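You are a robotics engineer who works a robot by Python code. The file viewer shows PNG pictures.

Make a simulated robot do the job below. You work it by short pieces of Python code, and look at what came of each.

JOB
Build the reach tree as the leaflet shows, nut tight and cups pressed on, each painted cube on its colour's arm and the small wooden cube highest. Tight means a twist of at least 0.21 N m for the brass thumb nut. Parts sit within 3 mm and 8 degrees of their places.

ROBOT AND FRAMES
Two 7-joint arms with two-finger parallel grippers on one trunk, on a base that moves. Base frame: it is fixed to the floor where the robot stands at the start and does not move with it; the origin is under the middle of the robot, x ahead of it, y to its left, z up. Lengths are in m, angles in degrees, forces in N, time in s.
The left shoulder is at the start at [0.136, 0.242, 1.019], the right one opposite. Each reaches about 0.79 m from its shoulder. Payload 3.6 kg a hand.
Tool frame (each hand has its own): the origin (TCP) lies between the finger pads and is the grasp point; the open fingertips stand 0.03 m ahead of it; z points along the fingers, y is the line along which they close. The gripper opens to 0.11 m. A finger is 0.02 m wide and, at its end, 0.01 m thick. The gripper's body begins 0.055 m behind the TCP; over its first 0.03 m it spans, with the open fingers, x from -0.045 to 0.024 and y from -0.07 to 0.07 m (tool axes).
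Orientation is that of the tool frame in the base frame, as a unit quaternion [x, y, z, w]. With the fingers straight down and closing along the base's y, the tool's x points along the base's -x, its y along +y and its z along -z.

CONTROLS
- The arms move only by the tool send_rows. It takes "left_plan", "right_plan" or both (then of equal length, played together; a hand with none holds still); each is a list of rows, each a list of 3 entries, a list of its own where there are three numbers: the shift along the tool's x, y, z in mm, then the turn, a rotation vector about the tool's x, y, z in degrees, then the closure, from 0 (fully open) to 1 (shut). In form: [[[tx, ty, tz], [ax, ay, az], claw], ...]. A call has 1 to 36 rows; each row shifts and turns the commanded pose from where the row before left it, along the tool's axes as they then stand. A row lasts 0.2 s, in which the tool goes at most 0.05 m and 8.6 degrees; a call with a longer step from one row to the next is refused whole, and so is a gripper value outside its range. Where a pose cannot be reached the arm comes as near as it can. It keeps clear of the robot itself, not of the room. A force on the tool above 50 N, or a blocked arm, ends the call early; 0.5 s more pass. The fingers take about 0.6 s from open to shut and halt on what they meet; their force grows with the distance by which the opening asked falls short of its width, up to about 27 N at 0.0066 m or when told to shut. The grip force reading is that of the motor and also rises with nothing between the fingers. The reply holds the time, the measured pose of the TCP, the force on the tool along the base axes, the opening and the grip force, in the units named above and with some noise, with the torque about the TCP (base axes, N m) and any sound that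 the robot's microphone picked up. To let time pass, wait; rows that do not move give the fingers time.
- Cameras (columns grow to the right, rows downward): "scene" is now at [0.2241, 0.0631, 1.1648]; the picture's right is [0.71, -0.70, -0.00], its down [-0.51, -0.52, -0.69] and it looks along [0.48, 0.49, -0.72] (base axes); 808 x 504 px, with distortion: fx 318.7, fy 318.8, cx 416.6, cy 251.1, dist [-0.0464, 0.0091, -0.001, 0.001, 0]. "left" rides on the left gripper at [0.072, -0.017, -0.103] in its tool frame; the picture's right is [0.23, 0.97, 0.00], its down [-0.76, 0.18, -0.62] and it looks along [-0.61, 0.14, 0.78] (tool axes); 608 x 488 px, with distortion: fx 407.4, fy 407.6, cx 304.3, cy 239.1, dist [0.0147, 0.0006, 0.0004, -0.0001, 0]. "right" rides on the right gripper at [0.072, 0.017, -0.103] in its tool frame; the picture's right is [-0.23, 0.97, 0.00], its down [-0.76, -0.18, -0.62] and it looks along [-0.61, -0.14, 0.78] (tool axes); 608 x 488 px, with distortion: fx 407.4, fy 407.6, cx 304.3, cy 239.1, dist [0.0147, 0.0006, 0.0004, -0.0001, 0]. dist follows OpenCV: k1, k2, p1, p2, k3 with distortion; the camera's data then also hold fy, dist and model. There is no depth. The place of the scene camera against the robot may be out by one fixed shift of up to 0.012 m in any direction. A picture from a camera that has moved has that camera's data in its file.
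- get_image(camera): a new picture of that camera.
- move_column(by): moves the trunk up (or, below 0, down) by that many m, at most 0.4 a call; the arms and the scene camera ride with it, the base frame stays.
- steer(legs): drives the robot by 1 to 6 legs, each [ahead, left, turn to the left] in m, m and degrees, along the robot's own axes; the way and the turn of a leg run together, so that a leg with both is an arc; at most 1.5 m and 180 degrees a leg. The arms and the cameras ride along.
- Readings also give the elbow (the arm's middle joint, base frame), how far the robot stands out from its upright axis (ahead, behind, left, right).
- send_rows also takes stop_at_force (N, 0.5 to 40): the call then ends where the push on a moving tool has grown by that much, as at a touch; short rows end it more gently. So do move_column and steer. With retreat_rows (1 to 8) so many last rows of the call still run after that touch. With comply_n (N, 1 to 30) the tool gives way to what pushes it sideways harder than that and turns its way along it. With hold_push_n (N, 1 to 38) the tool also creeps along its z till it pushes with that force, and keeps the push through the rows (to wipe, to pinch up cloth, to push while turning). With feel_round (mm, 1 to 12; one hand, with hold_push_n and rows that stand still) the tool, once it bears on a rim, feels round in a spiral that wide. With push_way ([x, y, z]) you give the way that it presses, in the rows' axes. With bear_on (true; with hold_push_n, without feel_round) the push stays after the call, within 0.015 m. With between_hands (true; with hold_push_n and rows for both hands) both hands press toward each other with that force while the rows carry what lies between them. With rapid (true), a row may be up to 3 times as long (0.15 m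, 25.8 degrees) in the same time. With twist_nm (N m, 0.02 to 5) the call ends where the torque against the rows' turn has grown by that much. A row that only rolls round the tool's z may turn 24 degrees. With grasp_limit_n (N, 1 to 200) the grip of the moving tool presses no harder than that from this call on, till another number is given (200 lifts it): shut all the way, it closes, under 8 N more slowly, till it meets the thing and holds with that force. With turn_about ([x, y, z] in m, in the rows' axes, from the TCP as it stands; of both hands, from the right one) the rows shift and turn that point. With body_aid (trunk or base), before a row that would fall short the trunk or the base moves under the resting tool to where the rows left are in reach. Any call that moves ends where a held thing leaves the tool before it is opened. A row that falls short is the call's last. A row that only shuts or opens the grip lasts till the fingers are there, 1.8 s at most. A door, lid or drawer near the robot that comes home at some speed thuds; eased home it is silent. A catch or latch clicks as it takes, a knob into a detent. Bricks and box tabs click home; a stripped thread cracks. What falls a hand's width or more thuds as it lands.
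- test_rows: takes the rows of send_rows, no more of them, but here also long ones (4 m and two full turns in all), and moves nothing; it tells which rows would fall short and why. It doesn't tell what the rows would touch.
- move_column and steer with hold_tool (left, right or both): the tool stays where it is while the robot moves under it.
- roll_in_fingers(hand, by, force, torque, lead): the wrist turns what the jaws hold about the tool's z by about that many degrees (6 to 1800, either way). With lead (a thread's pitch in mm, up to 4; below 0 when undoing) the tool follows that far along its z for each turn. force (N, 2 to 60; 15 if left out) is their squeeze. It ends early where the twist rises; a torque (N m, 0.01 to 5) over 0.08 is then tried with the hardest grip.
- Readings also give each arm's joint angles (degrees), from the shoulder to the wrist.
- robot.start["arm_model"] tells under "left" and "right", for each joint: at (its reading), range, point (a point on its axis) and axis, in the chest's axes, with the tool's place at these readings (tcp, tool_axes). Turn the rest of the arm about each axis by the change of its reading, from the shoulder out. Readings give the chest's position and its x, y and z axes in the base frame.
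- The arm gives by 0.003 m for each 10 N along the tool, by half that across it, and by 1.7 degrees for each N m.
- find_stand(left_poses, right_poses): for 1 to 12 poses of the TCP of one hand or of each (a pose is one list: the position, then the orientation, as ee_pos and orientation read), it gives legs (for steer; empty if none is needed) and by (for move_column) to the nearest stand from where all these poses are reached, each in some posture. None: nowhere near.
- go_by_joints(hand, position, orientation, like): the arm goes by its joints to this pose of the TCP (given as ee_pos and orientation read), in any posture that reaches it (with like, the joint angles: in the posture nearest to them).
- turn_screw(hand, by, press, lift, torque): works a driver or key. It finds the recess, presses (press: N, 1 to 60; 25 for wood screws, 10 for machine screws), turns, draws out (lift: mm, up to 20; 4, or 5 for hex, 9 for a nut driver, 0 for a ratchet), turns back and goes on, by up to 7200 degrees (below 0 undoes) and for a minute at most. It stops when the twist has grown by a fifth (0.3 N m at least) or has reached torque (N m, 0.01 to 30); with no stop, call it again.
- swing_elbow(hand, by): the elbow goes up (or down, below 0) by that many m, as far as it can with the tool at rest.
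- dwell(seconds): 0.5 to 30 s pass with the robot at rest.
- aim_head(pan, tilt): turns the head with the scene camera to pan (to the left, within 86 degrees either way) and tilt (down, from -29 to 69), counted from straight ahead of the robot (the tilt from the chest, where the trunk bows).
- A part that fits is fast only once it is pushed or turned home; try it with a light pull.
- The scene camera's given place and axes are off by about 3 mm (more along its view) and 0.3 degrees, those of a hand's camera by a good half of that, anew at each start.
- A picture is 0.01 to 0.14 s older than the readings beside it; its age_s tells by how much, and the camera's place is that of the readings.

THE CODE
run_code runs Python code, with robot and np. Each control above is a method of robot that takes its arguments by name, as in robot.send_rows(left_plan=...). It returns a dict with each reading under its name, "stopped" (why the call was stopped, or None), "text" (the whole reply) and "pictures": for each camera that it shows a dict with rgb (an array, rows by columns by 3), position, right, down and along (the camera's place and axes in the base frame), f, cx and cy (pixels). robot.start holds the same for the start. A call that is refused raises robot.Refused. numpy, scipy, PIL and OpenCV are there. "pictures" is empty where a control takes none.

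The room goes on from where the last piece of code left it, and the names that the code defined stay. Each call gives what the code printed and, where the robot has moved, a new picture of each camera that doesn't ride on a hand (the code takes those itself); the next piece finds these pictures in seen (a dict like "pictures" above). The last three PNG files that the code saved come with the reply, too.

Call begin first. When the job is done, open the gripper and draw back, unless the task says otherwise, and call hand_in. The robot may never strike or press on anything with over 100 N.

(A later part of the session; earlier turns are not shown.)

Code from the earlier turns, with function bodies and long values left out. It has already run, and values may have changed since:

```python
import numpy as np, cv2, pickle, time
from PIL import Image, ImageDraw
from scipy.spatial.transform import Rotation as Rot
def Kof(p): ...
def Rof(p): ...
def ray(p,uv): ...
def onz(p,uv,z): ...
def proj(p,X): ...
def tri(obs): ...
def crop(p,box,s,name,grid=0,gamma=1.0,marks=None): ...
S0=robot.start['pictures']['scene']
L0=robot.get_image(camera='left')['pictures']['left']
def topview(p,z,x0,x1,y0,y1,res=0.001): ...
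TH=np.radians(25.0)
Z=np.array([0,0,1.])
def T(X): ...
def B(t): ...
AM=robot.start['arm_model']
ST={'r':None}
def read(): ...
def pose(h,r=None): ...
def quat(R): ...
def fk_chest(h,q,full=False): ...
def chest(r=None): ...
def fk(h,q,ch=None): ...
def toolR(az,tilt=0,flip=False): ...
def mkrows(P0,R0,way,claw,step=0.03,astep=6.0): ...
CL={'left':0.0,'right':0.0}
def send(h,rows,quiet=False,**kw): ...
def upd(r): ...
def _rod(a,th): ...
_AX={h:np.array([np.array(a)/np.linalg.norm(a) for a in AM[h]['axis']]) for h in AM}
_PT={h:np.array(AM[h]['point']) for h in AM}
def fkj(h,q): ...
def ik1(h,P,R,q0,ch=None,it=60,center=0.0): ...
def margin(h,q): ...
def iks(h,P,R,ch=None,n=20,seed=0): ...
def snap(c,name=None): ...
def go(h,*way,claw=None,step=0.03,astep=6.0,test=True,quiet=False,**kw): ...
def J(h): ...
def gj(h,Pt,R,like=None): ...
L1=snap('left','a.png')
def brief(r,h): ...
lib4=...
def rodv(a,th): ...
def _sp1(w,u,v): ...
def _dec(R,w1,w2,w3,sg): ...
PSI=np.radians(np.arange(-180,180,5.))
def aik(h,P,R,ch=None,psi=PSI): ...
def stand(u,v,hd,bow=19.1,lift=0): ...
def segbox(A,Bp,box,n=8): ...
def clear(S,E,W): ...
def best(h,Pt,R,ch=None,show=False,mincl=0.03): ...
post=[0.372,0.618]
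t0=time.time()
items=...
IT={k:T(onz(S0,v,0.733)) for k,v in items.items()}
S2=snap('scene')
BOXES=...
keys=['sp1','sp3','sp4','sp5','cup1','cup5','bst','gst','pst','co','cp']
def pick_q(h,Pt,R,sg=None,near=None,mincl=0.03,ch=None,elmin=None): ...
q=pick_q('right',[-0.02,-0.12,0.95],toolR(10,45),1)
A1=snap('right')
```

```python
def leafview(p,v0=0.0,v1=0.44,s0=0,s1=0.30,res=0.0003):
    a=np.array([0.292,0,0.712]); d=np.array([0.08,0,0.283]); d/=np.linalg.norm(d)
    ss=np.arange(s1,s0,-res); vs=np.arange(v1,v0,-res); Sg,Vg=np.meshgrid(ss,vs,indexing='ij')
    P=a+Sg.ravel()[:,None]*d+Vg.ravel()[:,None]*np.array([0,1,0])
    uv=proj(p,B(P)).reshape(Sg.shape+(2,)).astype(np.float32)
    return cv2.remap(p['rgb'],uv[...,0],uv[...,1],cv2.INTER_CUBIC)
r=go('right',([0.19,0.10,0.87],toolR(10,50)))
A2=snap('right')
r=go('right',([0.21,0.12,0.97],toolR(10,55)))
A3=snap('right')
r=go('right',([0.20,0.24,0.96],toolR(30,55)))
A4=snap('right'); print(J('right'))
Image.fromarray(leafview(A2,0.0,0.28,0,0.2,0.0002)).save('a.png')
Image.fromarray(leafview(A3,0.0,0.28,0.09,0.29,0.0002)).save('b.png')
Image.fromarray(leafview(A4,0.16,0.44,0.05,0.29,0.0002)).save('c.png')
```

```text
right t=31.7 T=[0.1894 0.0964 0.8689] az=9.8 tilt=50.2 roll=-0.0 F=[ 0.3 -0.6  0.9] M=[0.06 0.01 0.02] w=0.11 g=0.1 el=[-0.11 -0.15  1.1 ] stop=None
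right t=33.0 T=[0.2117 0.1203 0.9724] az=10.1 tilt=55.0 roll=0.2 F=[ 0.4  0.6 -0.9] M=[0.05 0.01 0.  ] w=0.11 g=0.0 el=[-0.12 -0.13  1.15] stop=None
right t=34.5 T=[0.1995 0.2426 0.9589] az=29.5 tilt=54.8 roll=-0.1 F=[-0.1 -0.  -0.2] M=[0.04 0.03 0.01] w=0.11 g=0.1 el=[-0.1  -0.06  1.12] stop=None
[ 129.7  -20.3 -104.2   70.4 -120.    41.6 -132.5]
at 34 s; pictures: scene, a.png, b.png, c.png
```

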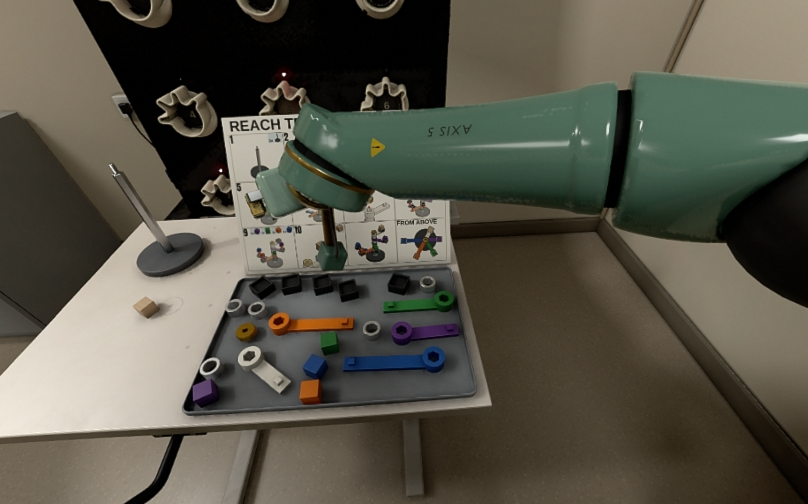

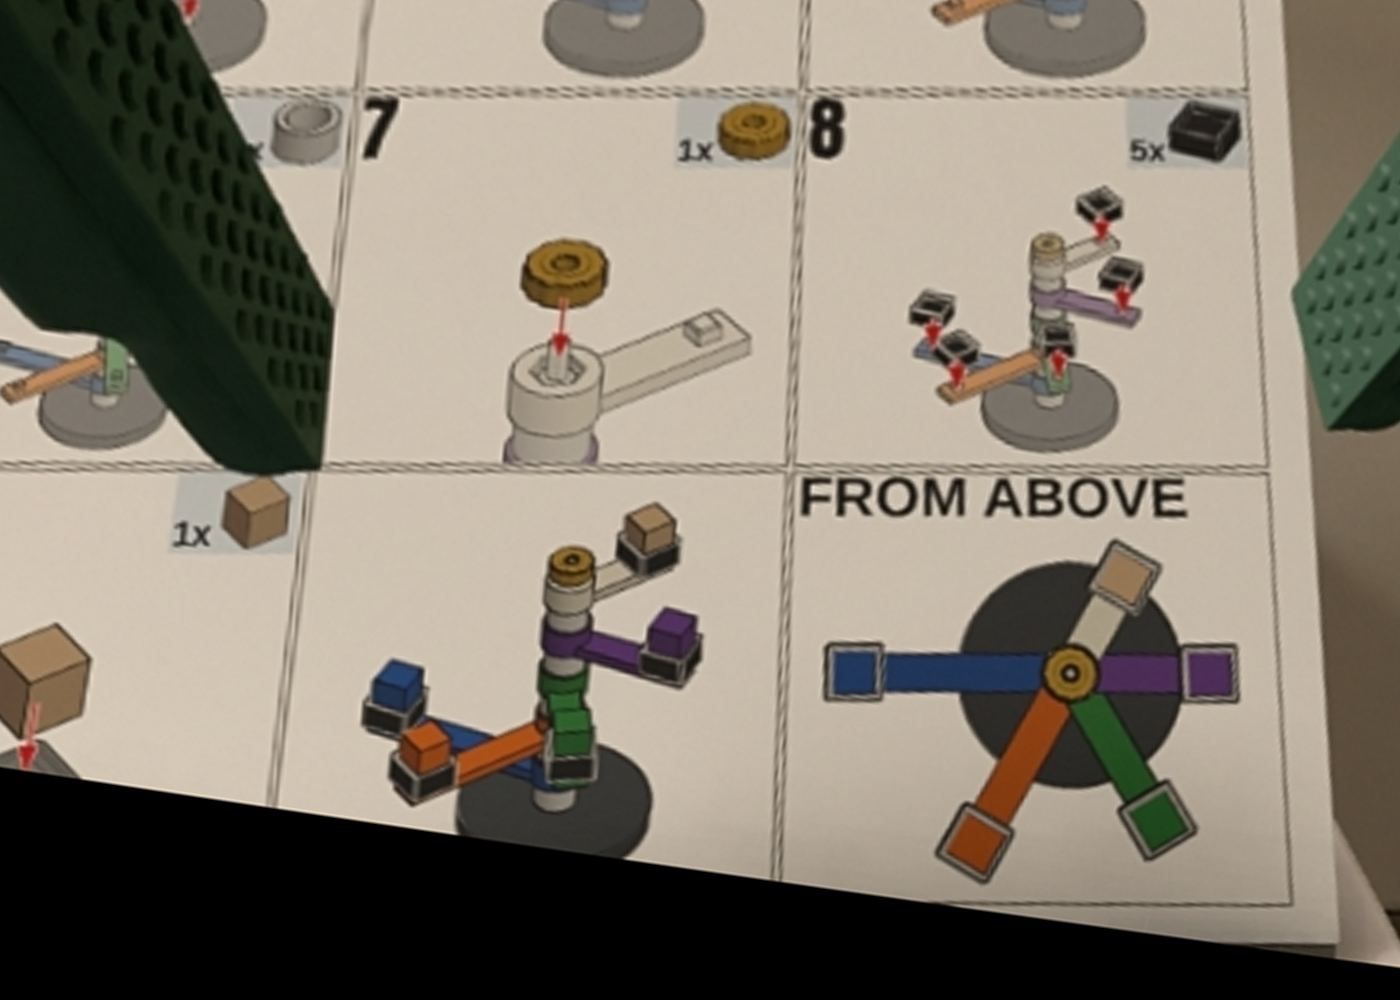

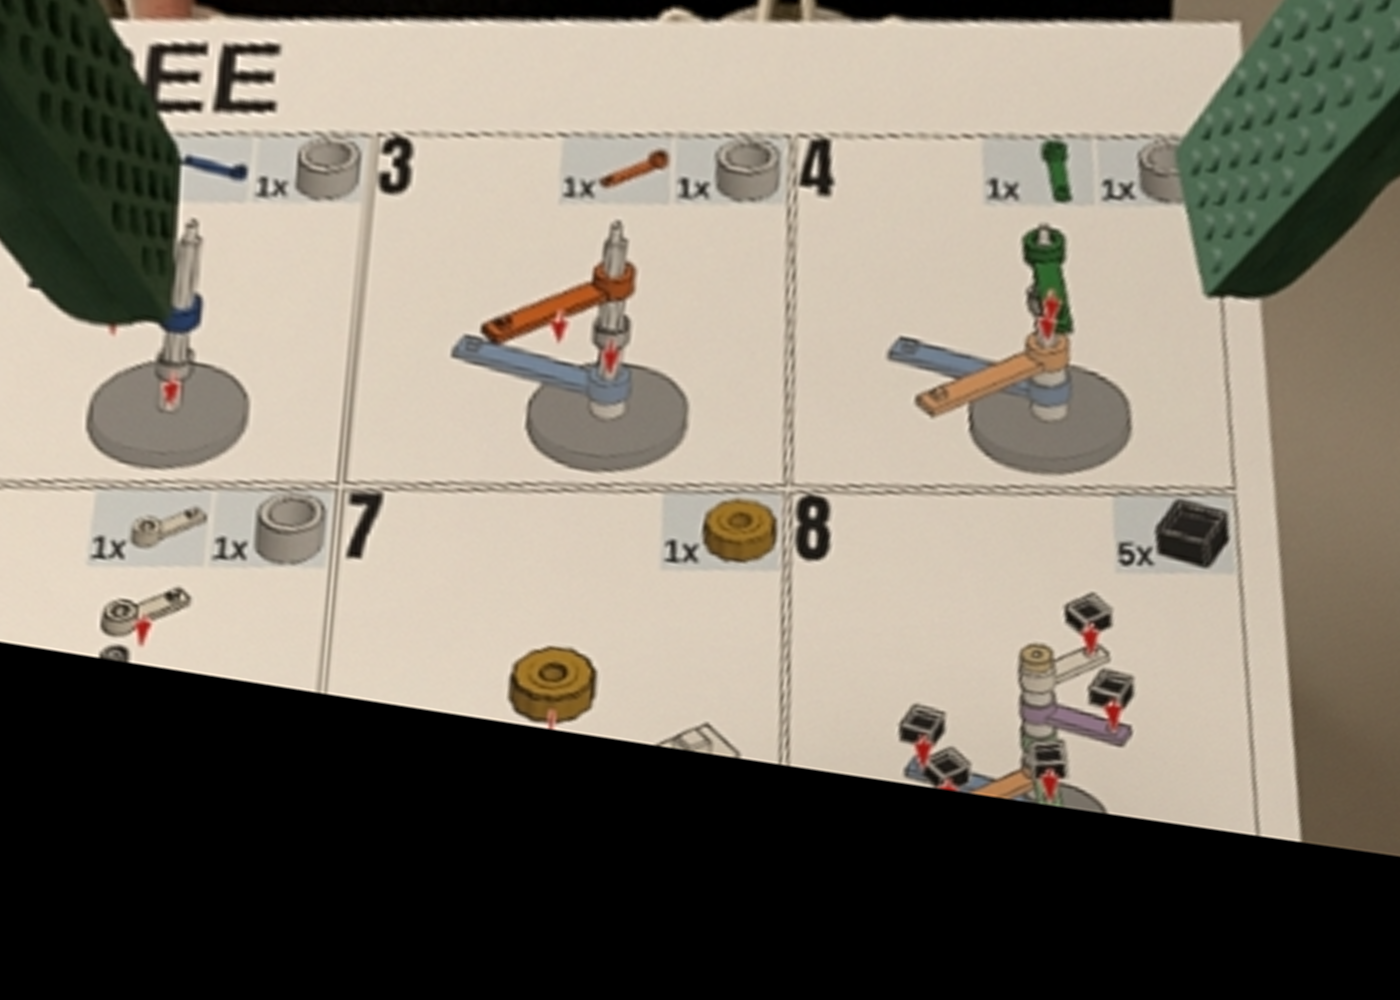

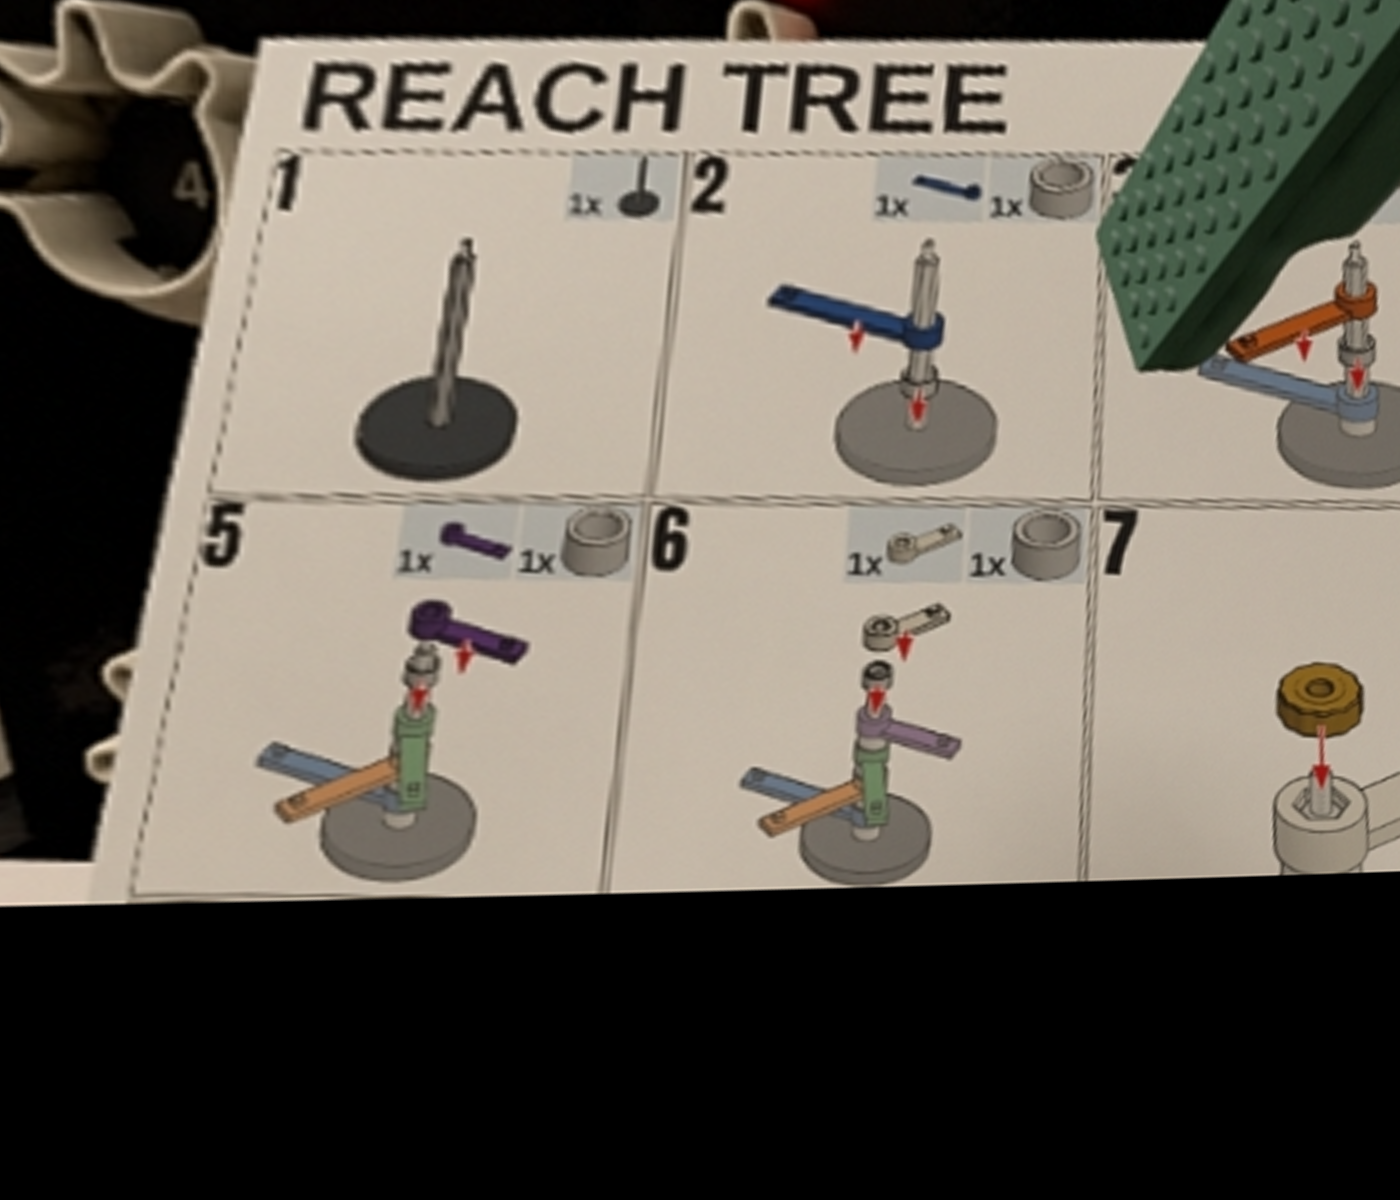

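```python
r=go('right',([0.12,0.12,0.96],toolR(15,50)),([0.05,-0.15,0.96],toolR(-10,45)))
print(J('right'), J('left'))
for nm,Pt,R in [('post side',[0.25,0.60,0.93],toolR(15,45)),('post top',[0.36,0.615,0.98],toolR(20,45,True)),('mid',[0.17,0.58,0.95],toolR(10,45,True)),('mid low',[0.17,0.58,0.75],toolR(10,45,True)),
   ('tray',[0.15,0.2,0.82],toolR(-30,40,True)),('tray',[0.15,0.2,0.82],toolR(-90,40,True)),('trayv',[0.15,0.2,0.82],toolR(180,0)),('trayv',[0.15,0.2,0.82],toolR(0,0)),('sp3',[0.08,0.41,0.74],toolR(0,45,True)),('sp1',[0.19,0.41,0.74],toolR(0,45,True))]:
    print(nm,Pt); best('left',Pt,R,show=True,mincl=0.01)
```

```text
right t=37.9 T=[ 0.0532 -0.1516  0.9582] az=-9.4 tilt=45.2 roll=0.5 F=[-0.5 -0.5 -0.2] M=[-0.02 -0.    0.02] w=0.11 g=0.1 el=[-0.28 -0.32  1.18] stop=None
[ 148.8   37.8 -121.5  124.8 -131.6   62.8 -114.1] [153.8   6.8  75.2 102.7  12.  104.8 -92.1]
post side [0.25, 0.6, 0.93]
   [ 92.   8.  71. 114.  99. 123.  74.] mg 30 el [0.1  0.3  0.94] cl 0.155 n 34
   [  92.    8.   71.  114.    5. -123.  -20.] mg 30 el [0.1  0.3  0.94] cl 0.155 n 34
post top [0.36, 0.615, 0.98]
   [ 86.  24.  50.  84. 114. 116. -68.] mg 47 el [0.1  0.38 0.93] cl 0.133 n 46
   [  45.   87.   -6.   84.   83.  -88. -116.] mg 56 el [-0.03  0.63  1.02] cl 0.07 n 48
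mid [0.17, 0.58, 0.95]
   [ 156.    4.  101.  130.   91.   70. -133.] mg 14 el [0.02 0.32 1.25] cl 0.164 n 18
   [156.   4. 101. 130. -50. -70.  86.] mg 14 el [0.02 0.32 1.25] cl 0.164 n 18
mid low [0.17, 0.58, 0.75]
   [ 117.   15.  123.  124.  122.   91. -152.] mg 20 el [0.11 0.33 1.05] cl 0.073 n 27
   [125.  20. 127. 124.  -9. -85.  72.] mg 20 el [0.11 0.36 1.08] cl 0.073 n 30
tray [0.15, 0.2, 0.82]
   [ 34. -17.  11. 139. 114. 145. -82.] mg 5 el [-0.14  0.24  0.74] cl 0.066 n 15
   [ 95.  67. -89. 139.  65. -87. -80.] mg 5 el [0.05 0.55 0.99] cl 0.074 n 26
tray [0.15, 0.2, 0.82]
   [ 94.  74. -85. 120. -95.  55. -42.] mg 24 el [0.03 0.58 1.  ] cl 0.065 n 11
   [ 134.   70. -131.  120.  120.  -40.  158.] mg 14 el [0.04 0.57 1.06] cl 0.106 n 10
trayv [0.15, 0.2, 0.82]
   [ 125.   51. -113.  112. -112.   92.   57.] mg 32 el [0.09 0.48 1.07] cl 0.142 n 14
   [ 125.   51. -113.  112.  123.  -92.  -69.] mg 32 el [0.09 0.48 1.07] cl 0.142 n 15
trayv [0.15, 0.2, 0.82]
   [ 125.   51. -113.  112. -112.   92. -123.] mg 32 el [0.09 0.48 1.07] cl 0.142 n 14
   [ 125.   51. -113.  112.  123.  -92.  111.] mg 32 el [0.09 0.48 1.07] cl 0.142 n 15
sp3 [0.08, 0.41, 0.74]
sp1 [0.19, 0.41, 0.74]
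   [ 23.  -9.  41. 132. 151. 105. -52.] mg 12 el [-0.17  0.32  0.71] cl 0.037 n 14
   [  93.   92. -110.  132.   33.  -69.  -64.] mg 12 el [-0.05  0.64  1.01] cl 0.048 n 12
at 38 s; pictures: scene
```

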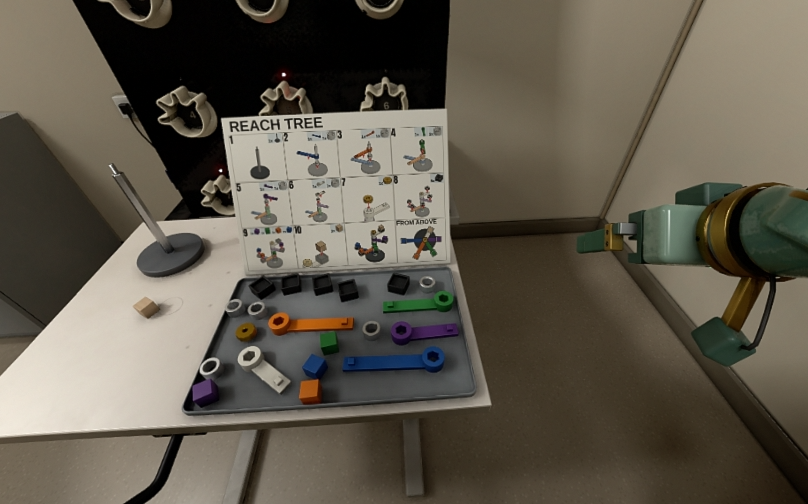

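```python
S3=snap('scene'); P,R=pose('right')
def toolplane(p,P,R,y0,res=0.0003):
    xs=np.arange(-0.07,0.13,res); zs=np.arange(0.05,-0.25,-res); X,Zz=np.meshgrid(xs,zs,indexing='ij')
    Q=np.c_[X.ravel(),np.full(X.size,y0),Zz.ravel()]@R.T+P
    uv=proj(p,Q).reshape(X.shape+(2,)).astype(np.float32)
    im=Image.fromarray(cv2.remap((255*(p['rgb']/255.)**0.7).astype(np.uint8),uv[...,0],uv[...,1],cv2.INTER_CUBIC)); d=ImageDraw.Draw(im)
    for x in np.arange(-0.06,0.13,0.02):
        d.text((2,(x+0.07)/res),f'{x:.2f}',fill='yellow')
        for z in np.arange(0.04,-0.25,-0.02):
            a,b=(0.05-z)/res,(x+0.07)/res; d.ellipse([a-1,b-1,a+1,b+1],fill='cyan'); d.text((a,2),f'{z:.2f}',fill='yellow')
    return im
toolplane(S3,P,R,0.017).save('a.png')
print(R.T@(S3['position']-P))
for c,p in (('left',L0),('left',L1),('right',A1),('right',A4)):
    if 'r' in p:
        P,R=pose(c,p['r']); print(c,R.T@(p['position']-P),R.T@p['along'],R.T@p['right'])
```

```text
[ 0.0421  0.2356 -0.3483]
left [ 0.0716 -0.0169 -0.1039] [-0.6068  0.142   0.7821] [ 0.2277  0.9737 -0.    ]
right [ 0.0725  0.0171 -0.1035] [-0.6069 -0.1407  0.7822] [-0.2267  0.9739 -0.0007]
right [ 0.0727  0.0184 -0.1027] [-0.6074 -0.14    0.7819] [-0.2265  0.974  -0.0016]
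at 38 s; pictures: a.png
```

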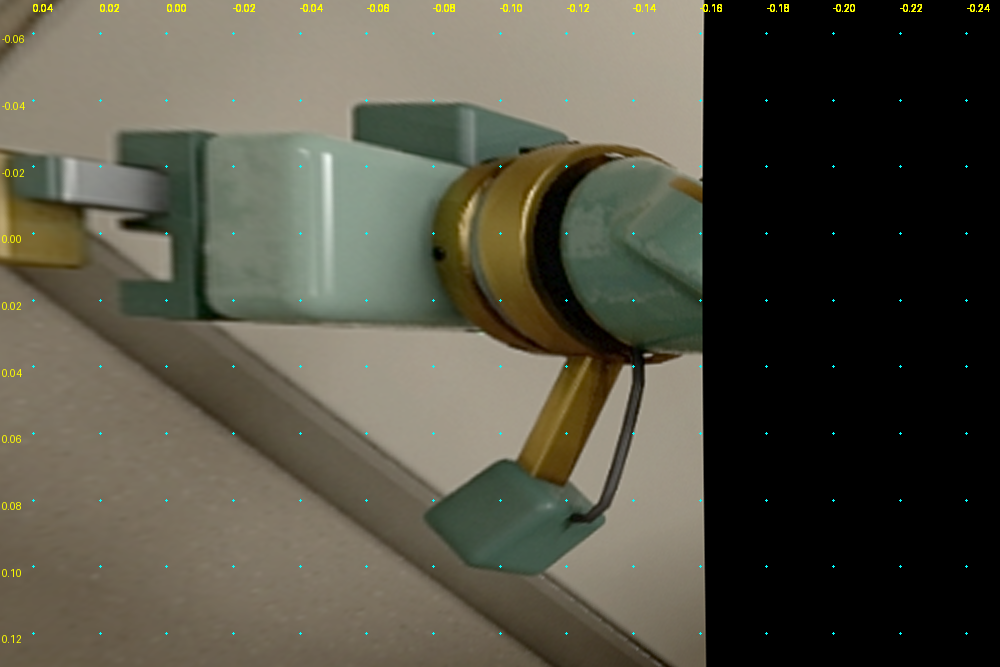

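```python
def bestf(h,Pt,R,ch,mincl=0.02,fam=True):
    Q,mg,E,W,S=aik(h,B(Pt),R,ch)
    if not len(Q): return -1
    cl=clear(S,E,W); ok=(cl>mincl)&(Q[:,0]>20)&(np.abs(Q[:,1])<100)
    if fam: ok&=Q[:,2]<0
    rg=np.array(AM[h]['range']); m=np.minimum(Q-rg[:,0],rg[:,1]-Q)[:,:6].min(1)
    return int(m[ok].max()) if ok.any() else -1
keys=['sp1','sp3','sp4','sp5','cup1','cup5','bhub','gst','pst','co','cp','whub']
for u,v,hd,bow,lift in [(-0.40,0.30,20,19,0),(-0.40,0.33,25,19,0),(-0.43,0.33,20,19,0),(-0.43,0.38,10,19,0),(-0.33,0.33,20,0,0.05),(-0.33,0.3,30,0,0.05),(-0.3,0.3,25,0,0.1),(-0.3,0.3,25,0,0.0)]:
    ch=stand(u,v,hd,bow,lift); h='right'
    mv=lambda P:max(bestf(h,P,toolR(az,0),ch) for az in (0,180))
    print((u,v,hd,bow,lift),np.round(T(aik(h,B([0,0,1]),toolR(0),ch)[4]),2),{k:mv([IT[k][0],IT[k][1],0.75]) for k in keys})
    print('    tiltpick',{k:[bestf(h,[IT[k][0],IT[k][1],0.735],toolR(az,45,True),ch) for az in (0,45,90)] for k in ['sp1','sp3','sp4','sp5']})
    for W in ([0.14,0.53],[0.2,0.57]):
        print('    W',W,mv(W+[0.99]),mv(W+[0.78]),[bestf(h,W+[z],toolR(az,48,True),ch) for az in (30,70) for z in (0.96,0.75)],'left',[bestf('left',W+[0.94],toolR(az,tl,True),ch) for az,tl in ((0,0),(-20,45),(-50,45))])
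```

```text
(-0.4, 0.3, 20, 19, 0) [-0.19  0.12  1.02] {'sp1': 44, 'sp3': 37, 'sp4': 19, 'sp5': 41, 'cup1': 47, 'cup5': 42, 'bhub': 6, 'gst': 31, 'pst': 19, 'co': 7, 'cp': 31, 'whub': 30}
    tiltpick {'sp1': [40, 32, 47], 'sp3': [25, 13, 22], 'sp4': [0, 6, 26], 'sp5': [16, 30, 56]}
    W [0.14, 0.53] 21 24 [35, 35, 35, 40] left [35, 28, 39]
    W [0.2, 0.57] -1 7 [31, 29, 42, 40] left [28, 44, 55]
(-0.4, 0.33, 25, 19, 0) [-0.17  0.17  1.02] {'sp1': 50, 'sp3': 26, 'sp4': 15, 'sp5': 40, 'cup1': 52, 'cup5': 39, 'bhub': -1, 'gst': 28, 'pst': -1, 'co': -1, 'cp': 20, 'whub': 20}
    tiltpick {'sp1': [29, 23, 39], 'sp3': [14, 4, 15], 'sp4': [-1, -1, 26], 'sp5': [16, -1, 54]}
    W [0.14, 0.53] 37 39 [24, 29, 25, 30] left [22, 34, 45]
    W [0.2, 0.57] 25 29 [41, 43, 42, 47] left [12, 43, 43]
(-0.43, 0.33, 20, 19, 0) [-0.22  0.15  1.02] {'sp1': 47, 'sp3': 37, 'sp4': 25, 'sp5': 51, 'cup1': 50, 'cup5': 51, 'bhub': 13, 'gst': 38, 'pst': 28, 'co': 9, 'cp': 30, 'whub': 31}
    tiltpick {'sp1': [40, 34, 52], 'sp3': [22, 13, 25], 'sp4': [4, 13, 34], 'sp5': [24, 40, 69]}
    W [0.14, 0.53] 26 30 [34, 39, 36, 41] left [26, 36, 46]
    W [0.2, 0.57] -1 12 [36, 35, 47, 45] left [14, 48, 48]
(-0.43, 0.38, 10, 19, 0) [-0.25  0.17  1.02] {'sp1': 38, 'sp3': 41, 'sp4': 33, 'sp5': 52, 'cup1': 39, 'cup5': 51, 'bhub': 22, 'gst': 48, 'pst': 37, 'co': 15, 'cp': 34, 'whub': 36}
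    tiltpick {'sp1': [43, 39, 58], 'sp3': [24, 16, 31], 'sp4': [10, 20, 43], 'sp5': [32, 49, 57]}
    W [0.14, 0.53] 18 21 [36, 36, 41, 46] left [37, 26, 34]
    W [0.2, 0.57] -1 -1 [29, 28, 38, 36] left [33, 39, 50]
(-0.33, 0.33, 20, 0, 0.05) [-0.23  0.11  1.1 ] {'sp1': 36, 'sp3': 43, 'sp4': 35, 'sp5': 58, 'cup1': 37, 'cup5': 60, 'bhub': 21, 'gst': 47, 'pst': 34, 'co': 22, 'cp': 43, 'whub': 45}
    tiltpick {'sp1': [40, 50, 56], 'sp3': [38, 29, 40], 'sp4': [18, 23, 44], 'sp5': [34, 47, 63]}
    W [0.14, 0.53] 19 17 [36, 33, 44, 43] left [30, 38, 50]
    W [0.2, 0.57] -1 -1 [29, 24, 39, 32] left [17, 51, 49]
(-0.33, 0.3, 30, 0, 0.05) [-0.19  0.1   1.1 ] {'sp1': 47, 'sp3': 47, 'sp4': 27, 'sp5': 48, 'cup1': 50, 'cup5': 49, 'bhub': 12, 'gst': 38, 'pst': -1, 'co': 16, 'cp': 41, 'whub': 40}
    tiltpick {'sp1': [47, 44, 60], 'sp3': [37, 26, 35], 'sp4': [13, 17, 35], 'sp5': [26, -1, 65]}
    W [0.14, 0.53] 29 28 [40, 39, 38, 51] left [16, 45, 43]
    W [0.2, 0.57] -1 -1 [37, 32, 49, 42] left [-1, 38, 32]
(-0.3, 0.3, 25, 0, 0.1) [-0.18  0.09  1.15] {'sp1': 38, 'sp3': 42, 'sp4': 31, 'sp5': 50, 'cup1': 41, 'cup5': 52, 'bhub': 17, 'gst': 41, 'pst': 29, 'co': 22, 'cp': 42, 'whub': 45}
    tiltpick {'sp1': [38, 52, 57], 'sp3': [35, 35, 42], 'sp4': [21, 24, 40], 'sp5': [32, 43, 69]}
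    W [0.14, 0.53] 23 18 [34, 30, 39, 42] left [31, 37, 51]
    W [0.2, 0.57] -1 -1 [30, 22, 41, 32] left [20, 51, 48]
(-0.3, 0.3, 25, 0, 0.0) [-0.18  0.09  1.05] {'sp1': 43, 'sp3': 43, 'sp4': 21, 'sp5': 40, 'cup1': 46, 'cup5': 42, 'bhub': -1, 'gst': 32, 'pst': 18, 'co': 11, 'cp': 37, 'whub': 35}
    tiltpick {'sp1': [42, 37, 52], 'sp3': [31, 20, 27], 'sp4': [4, 7, 26], 'sp5': [17, 29, 54]}
    W [0.14, 0.53] 20 22 [34, 33, 39, 47] left [30, 36, 49]
    W [0.2, 0.57] -1 -1 [30, 27, 42, 39] left [18, 51, 48]
at 38 s; pictures: none, as the robot has not moved
```

```python
r=go('left',([0.15,0.60,1.05],toolR(25,20,True)),([0.31,0.60,1.0],toolR(20,45,True)))
print(J('left'))
P1=snap('left')
crop(P1,(0,0,608,320),2,'a.png',grid=50)
xs=np.array([robot.get_image(camera='left')['pictures']['left']['position'] for i in range(6)]); print(xs.std(0)*1000, xs.mean(0))
```

```text
left t=40.3 T=[0.3117 0.6011 0.9993] az=-160.0 tilt=-45.0 roll=0.2 F=[0.5 0.5 0.1] M=[-0.    0.01  0.02] w=0.1098 g=0.0 el=[0.09 0.28 1.12] stop=None
[126.7   3.5  85.4  97.7  88.6  80.8 -87.7]
[0. 0. 0.] [0.4633 0.6698 1.1233]
at 40 s; pictures: scene, a.png
```

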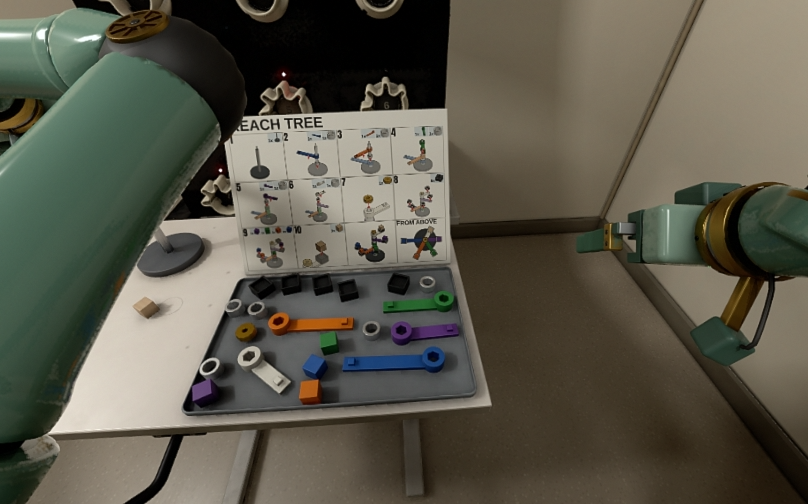

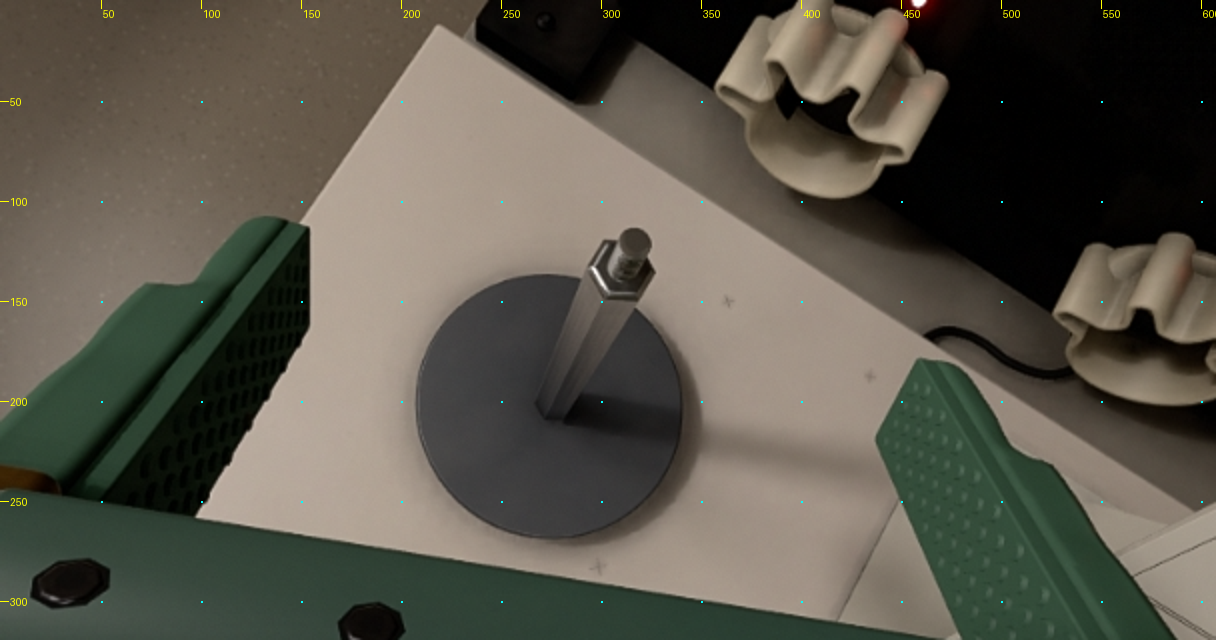

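```python
r=go('left',([0.37,0.625,0.99],toolR(20,45,True)))
P2=snap('left')
r=go('left',([0.29,0.59,0.94],toolR(20,65,True)))
P3=snap('left')
print(J('left'))
crop(P2,(180,120,400,340),5,'a.png',grid=20,gamma=0.7)
crop(P3,(180,30,400,320),4,'b.png',grid=20,gamma=0.7)
crop(P1,(190,100,370,290),6,'c.png',grid=20,gamma=0.7)
```

```text
left t=41.3 T=[0.3683 0.6249 0.9906] az=-160.0 tilt=-45.0 roll=0.2 F=[-0.1  0.6  0. ] M=[ 0.01  0.   -0.02] w=0.1098 g=0.1 el=[0.11 0.33 1.1 ] stop=None
left t=42.5 T=[0.2905 0.5903 0.9411] az=-159.9 tilt=-65.1 roll=-0.4 F=[0.2 0.4 0.6] M=[ 0.01  0.   -0.02] w=0.1098 g=0.0 el=[0.1  0.24 1.05] stop=None
[ 115.    -2.3   93.8  117.4  128.6   81.7 -110.4]
at 42 s; pictures: scene, a.png, b.png, c.png
```

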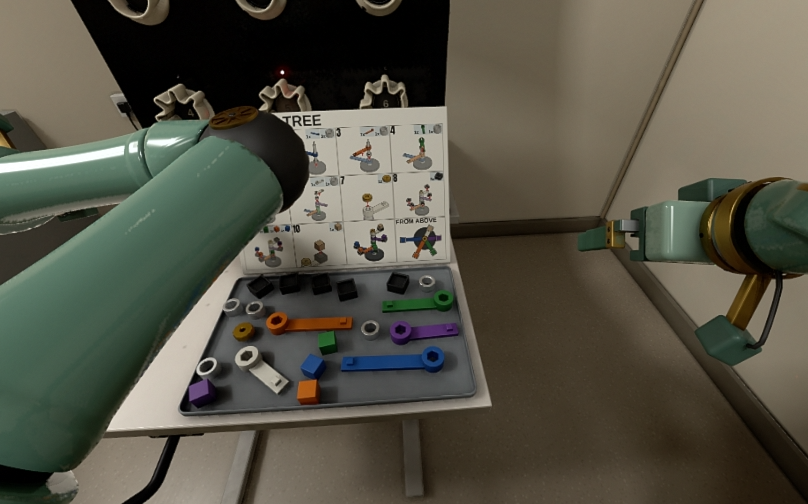

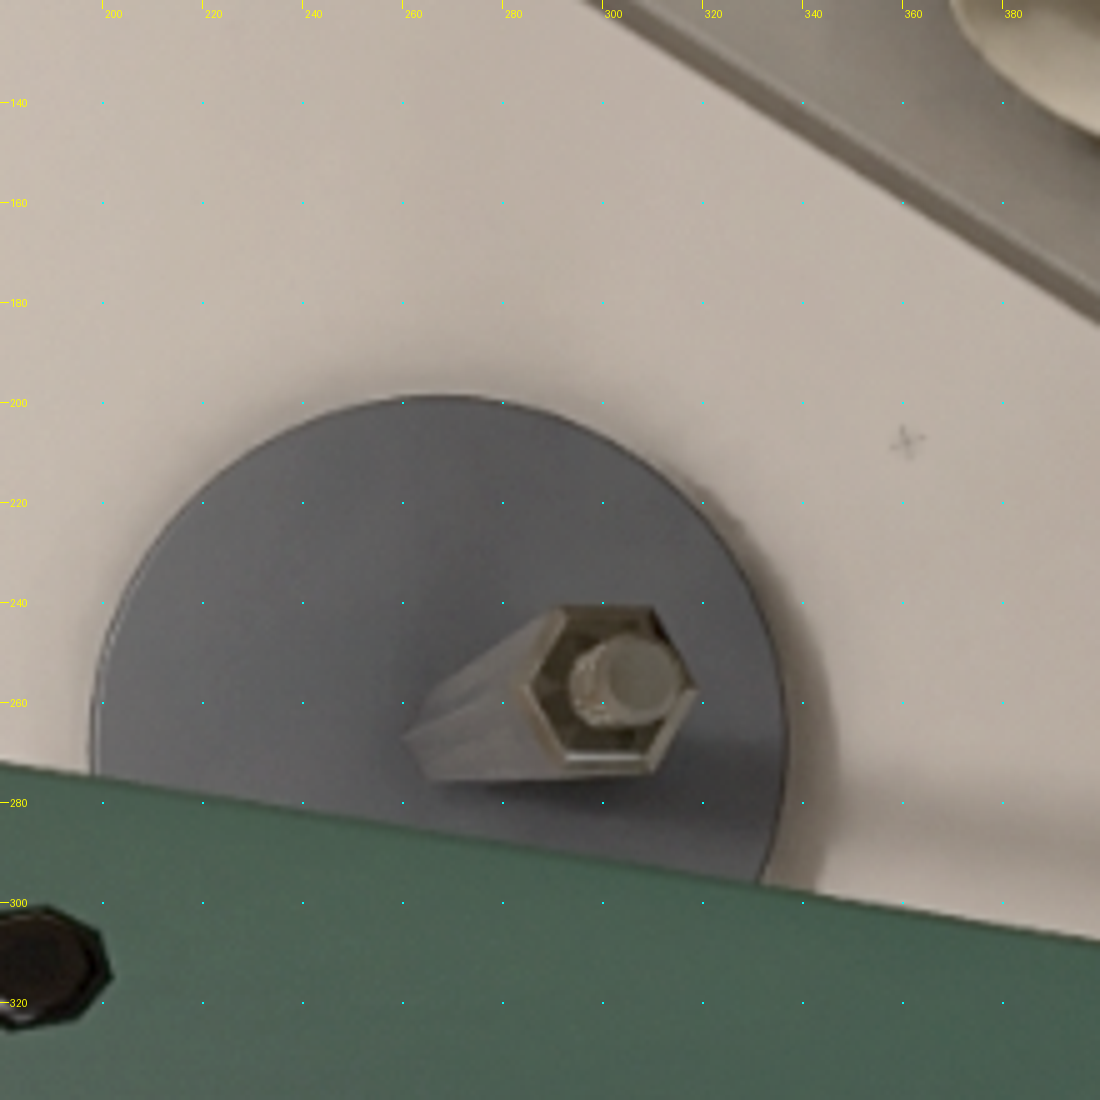

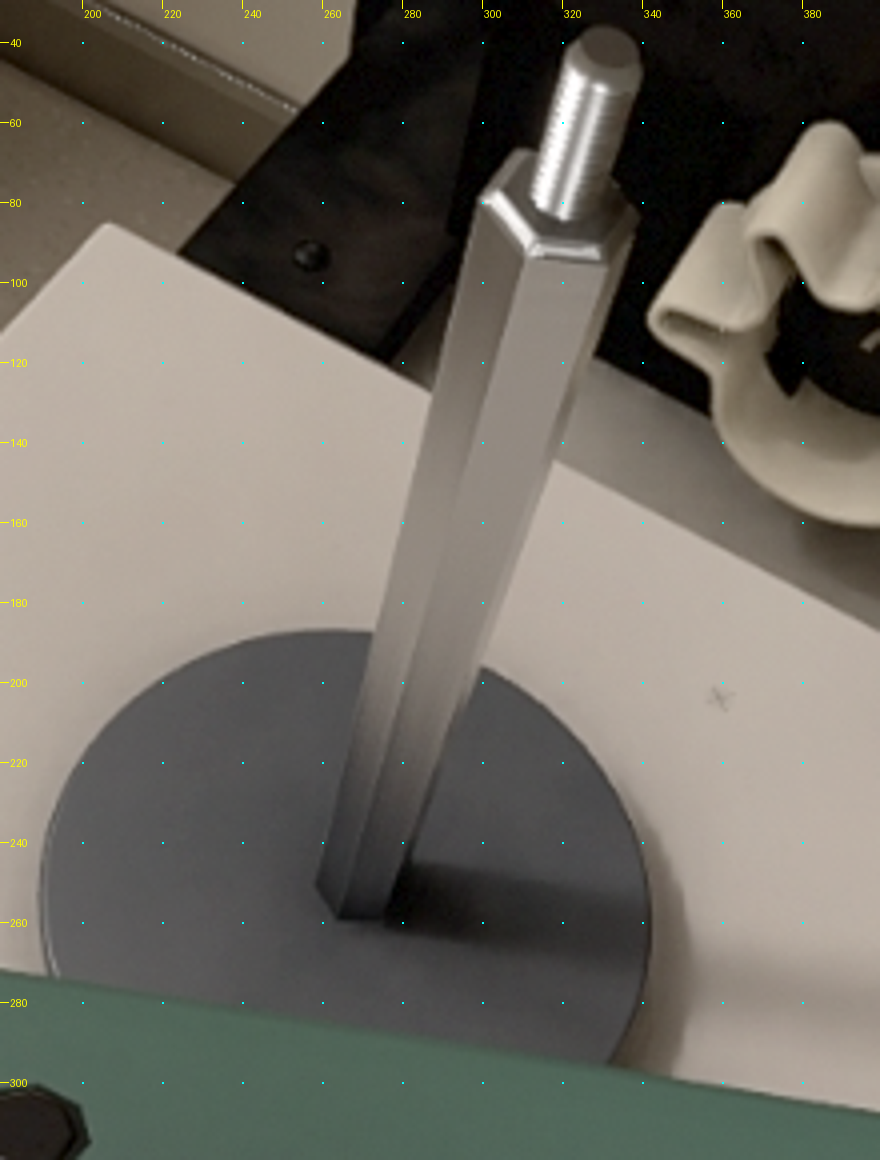

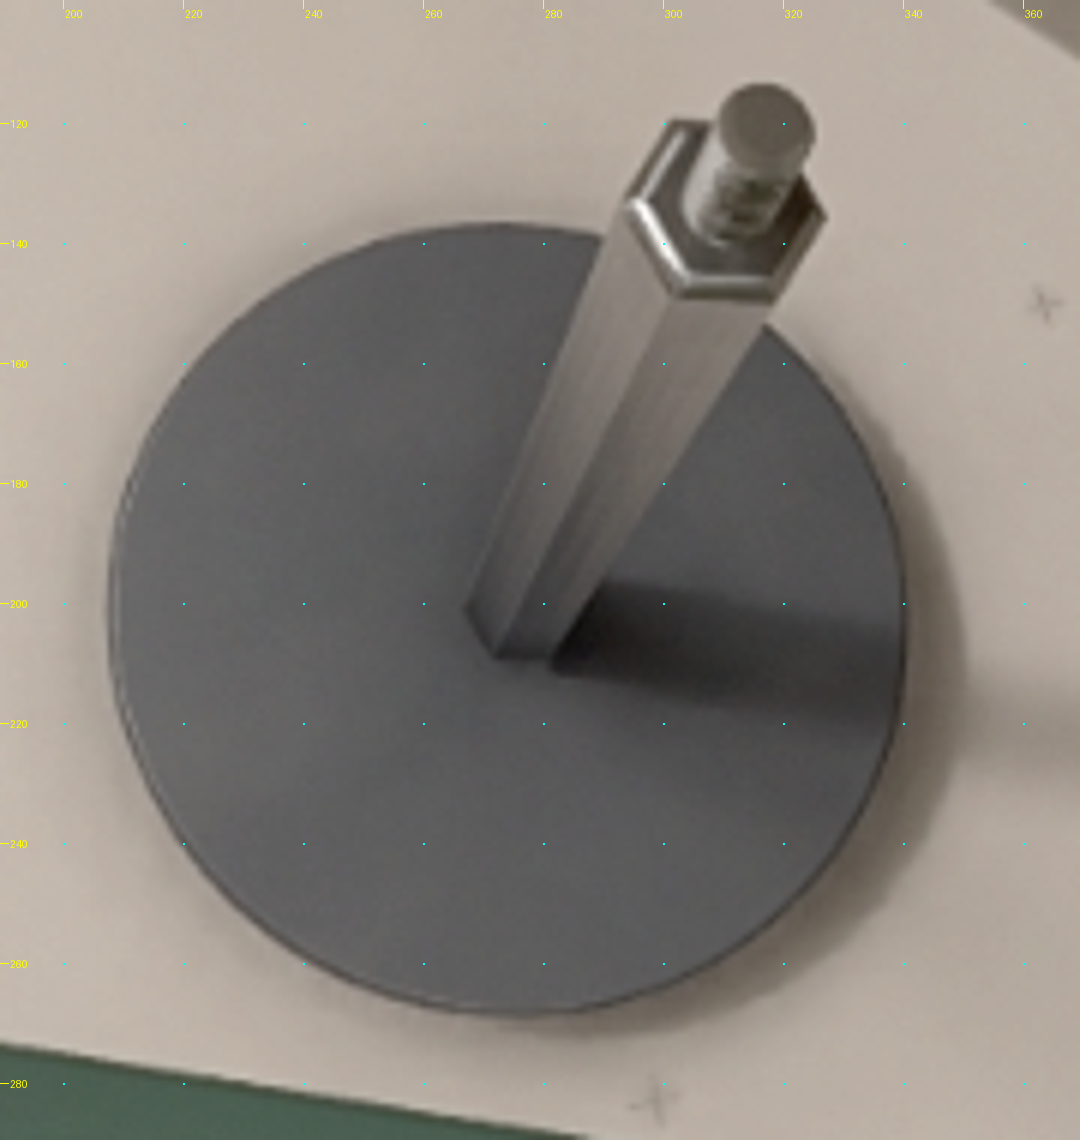

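```python
def tt(n,obs):
    x=tri(obs); print(n,T(x[0]),x[1]); return T(x[0])
tip=tt('tip',[(P1,(317,121)),(P2,(307.5,255.5)),(P3,(330.5,41.5))])
c1=tt('hex corner near-left',[(P1,(301.5,149.3)),(P2,(291.5,274.3)),(P3,(310.5,95))])
c2=tt('hex corner near-right',[(P1,(318.3,149.5)),(P2,(309.8,274)),(P3,(330.5,96))])
c3=tt('hex corner left',[(P1,(292.5,134.5)),(P2,(283.5,257.5)),(P3,(298.5,81.5))])
f1=tt('foot near-left',[(P1,(272,209)),(P2,(265.5,275.5)),(P3,(264,259))])
tt('cross',[(P1,(363.5,150)),(P2,(361,207.7)),(P3,(359.3,204))])
print(np.linalg.norm(c1-c2),np.linalg.norm(c1-c3),np.degrees(np.arctan2(*(c2-c1)[[1,0]])),np.degrees(np.arctan2(*(c3-c1)[[1,0]])))
for uv in [(207.5,200),(340,205),(272,136.5),(277,268.5)]: print(T(onz(P1,uv,f1[2])))
```

```text
tip [0.3671 0.6147 0.9415] [array([2. , 0.2]), array([-2.6, -0.2]), array([0.5, 0. ])]
hex corner near-left [0.3585 0.6145 0.9202] [array([1.7, 1.1]), array([-2.3, -0.9]), array([ 0.5, -0.5])]
hex corner near-right [0.363  0.6069 0.9207] [array([1.8, 1.2]), array([-2.2, -0.9]), array([ 0.3, -0.5])]
hex corner left [0.3634 0.6223 0.9193] [array([2.2, 0.9]), array([-3.4, -0.8]), array([ 1.2, -0.2])]
foot near-left [0.3599 0.6141 0.7323] [array([0.8, 0.6]), array([-1.1, -0.4]), array([ 0.2, -0.2])]
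cross [0.47   0.5616 0.7129] [array([0.9, 0.6]), array([-0.8, -0.4]), array([-0.1, -0.3])]
0.008861112610925233 0.00920132615204952 -59.52367301276496 57.81539342277244
[0.3359 0.6718 0.7323]
[0.3986 0.5587 0.7323]
[0.4229 0.6511 0.7323]
[0.3123 0.5822 0.7323]
at 42 s; pictures: none, as the robot has not moved
```

```python
def camtool(p,h):
    P,R=pose(h,p['r']); return R.T@(p['position']-P)*1000
for p in (P1,P2,P3): print(camtool(p,'left'),p['age_s'])
def shift(a,b,box):
    g=lambda p:cv2.cvtColor(p['rgb'],cv2.COLOR_RGB2GRAY)[box[1]:box[3],box[0]:box[2]].astype(np.float32)
    w=cv2.createHanningWindow((box[2]-box[0],box[3]-box[1]),cv2.CV_32F)
    return np.round(cv2.phaseCorrelate(g(a),g(b),w)[0],2)
for i in range(3):
    read(); p=snap('left'); print(T(p['position']),T(pose('left')[0]),camtool(p,'left'),shift(P3,p,(260,10,380,130)),p['age_s'])
print(T(P3['position']))
r=go('left',([0.31,0.60,1.0],toolR(20,45,True)))
p0=snap('left'); print(T(p0['position']),T(pose('left')[0]),camtool(p0,'left'))
for i in range(3):
    read(); p=snap('left'); print(T(p['position']),T(pose('left')[0]),camtool(p,'left'),shift(p0,p,(260,80,380,200)),p['age_s'])
print(shift(P1,p,(260,80,380,200)),proj(p,B(tip))-proj(P1,B(tip)))
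```

```text
[  71.774   -18.3334 -103.674 ] 0.112
[  74.2414  -17.6478 -101.8836] 0.109
[  71.0878  -16.2524 -103.6801] 0.139
[0.2264 0.5837 1.0503] [0.2907 0.5906 0.941 ] [  72.2992  -16.0353 -103.1838] [ 2.72 -0.11] 0.114
[0.2264 0.5838 1.0504] [0.2908 0.5905 0.941 ] [  72.3716  -16.1665 -103.24  ] [2.82 0.08] 0.123
[0.2264 0.5838 1.0504] [0.2909 0.5906 0.941 ] [  72.3418  -16.0958 -103.3042] [2.91 0.1 ] 0.131
[0.2249 0.5829 1.0493]
left t=45.2 T=[0.3074 0.5994 0.9998] az=-160.1 tilt=-45.1 roll=-0.1 F=[0.6 0.5 0.1] M=[0.03 0.01 0.  ] w=0.1098 g=0.0 el=[0.09 0.28 1.13] stop=None
[0.2813 0.6074 1.1232] [0.3074 0.5994 0.9998] [  71.8845  -16.5958 -102.6334]
[0.281  0.6074 1.123 ] [0.3074 0.5996 0.9996] [  71.7347  -16.5249 -102.7836] [ 1.14 -0.06] 0.14
[0.281  0.6073 1.1229] [0.3074 0.5994 0.9995] [  71.7692  -16.5751 -102.7779] [ 0.95 -0.13] 0.115
[0.281  0.6073 1.123 ] [0.3074 0.5994 0.9995] [  71.84    -16.5752 -102.8485] [ 0.86 -0.09] 0.123
[ 0.37 -6.33] [-1.9384 -9.0527]
at 47 s; pictures: scene
```

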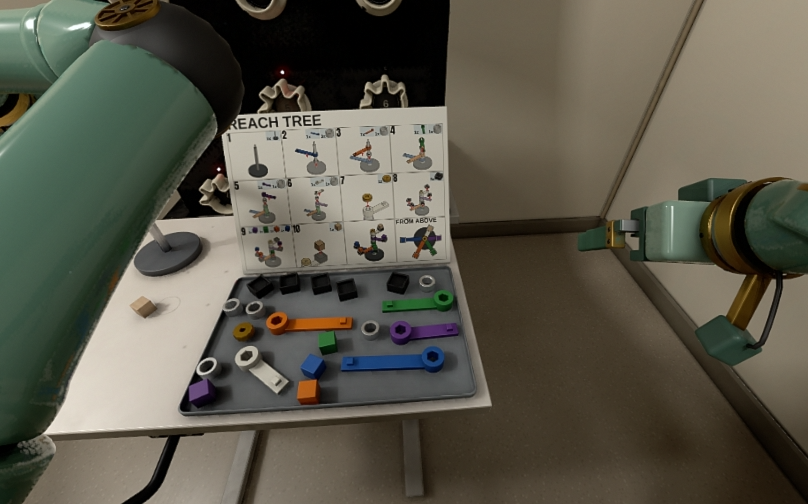

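```python
def snap(c,name=None,wait=0.7):
    if wait: upd(robot.dwell(seconds=wait))
    r=robot.get_image(camera=c); p=r['pictures'][c]
    p['r']={k:v for k,v in ST['r'].items() if k!='pictures'}; p['cam']=c
    if name: Image.fromarray(p['rgb']).save(name)
    return p
def fine(h,Pt,R=None,tol=0.0003,n=3,quiet=False,claw=None):
    for i in range(n):
        upd(robot.dwell(seconds=0.5)); P,Rc=pose(h)
        if R is None: R=Rc
        if np.linalg.norm(T(P)-Pt)<tol and np.degrees(Rot.from_matrix(Rc.T@R).magnitude())<0.2: break
        send(h,mkrows(P,Rc,[(B(Pt),R)],CL[h] if claw is None else claw),quiet=True)
    else: upd(robot.dwell(seconds=0.5))
    if not quiet: brief(ST['r'],h)
def tst(h,*way):
    P,R=pose(h); w=[]; Rl=R
    for p,rr in way:
        Rl=Rl if rr is None else rr; w.append((B(p),Rl))
    print(robot.test_rows(**{h+'_plan':mkrows(P,R,w,0,0.06,12)[:36]})['text'])
for tl in (20,30):
  for az in (1,-29,31):
    print(tl,az); tst('left',([0.36,0.615,0.97],toolR(1,tl,True)),([0.36,0.615,0.90],None),([0.36,0.615,0.94],None),([0.135,0.53,0.94],toolR(az,tl,True)),([0.135,0.53,0.90],None))
    best('left',[0.135,0.53,0.92],toolR(az,tl,True),show=True)
best('left',[0.36,0.615,0.90],toolR(1,20,True),show=True)
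```

```text
20 1
every row is in reach
   [ 150.   -4.  100.  127.   60.   74. -117.] mg 17 el [0.03 0.27 1.22] cl 0.162 n 17
   [150.  -4. 100. 127. -78. -74. 105.] mg 17 el [0.03 0.27 1.22] cl 0.162 n 17
20 -29
every row is in reach
   [ 150.    3.   98.  121.   50.   87. -149.] mg 20 el [0.04 0.3  1.22] cl 0.162 n 12
   [146.   2.  96. 121. -74. -92.  83.] mg 23 el [0.05 0.29 1.2 ] cl 0.162 n 15
20 31
every row is in reach
   [ 105.   -6.   70.  128.   56.  124. -106.] mg 16 el [0.09 0.22 1.  ] cl 0.162 n 20
   [ 109.   -8.   73.  128.  -44. -117.  156.] mg 15 el [0.09 0.22 1.03] cl 0.162 n 18
30 1
every row is in reach
   [ 155.   -2.  102.  133.   73.   70. -128.] mg 11 el [0.02 0.28 1.24] cl 0.162 n 16
   [155.  -2. 102. 133. -68. -70.  90.] mg 11 el [0.02 0.28 1.24] cl 0.162 n 16
30 -29
every row is in reach
   [ 156.    7.  100.  124.   56.   87. -157.] mg 14 el [0.03 0.33 1.24] cl 0.162 n 9
   [147.   6.  95. 124. -64. -98.  77.] mg 20 el [0.05 0.31 1.2 ] cl 0.162 n 13
30 31
every row is in reach
   [158. -10. 110. 136.  82.  45. -88.] mg 8 el [-0.01  0.25  1.24] cl 0.162 n 21
   [158. -10. 110. 136. -74. -45. 115.] mg 8 el [-0.01  0.25  1.24] cl 0.162 n 19
   [106.  26.  71.  58.  82. 115. -91.] mg 49 el [0.12 0.39 1.01] cl 0.111 n 52
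   [  70.   65.   -4.   58.   90. -123. -142.] mg 30 el [0.04 0.57 0.96] cl 0.045 n 53
at 47 s; pictures: scene
```

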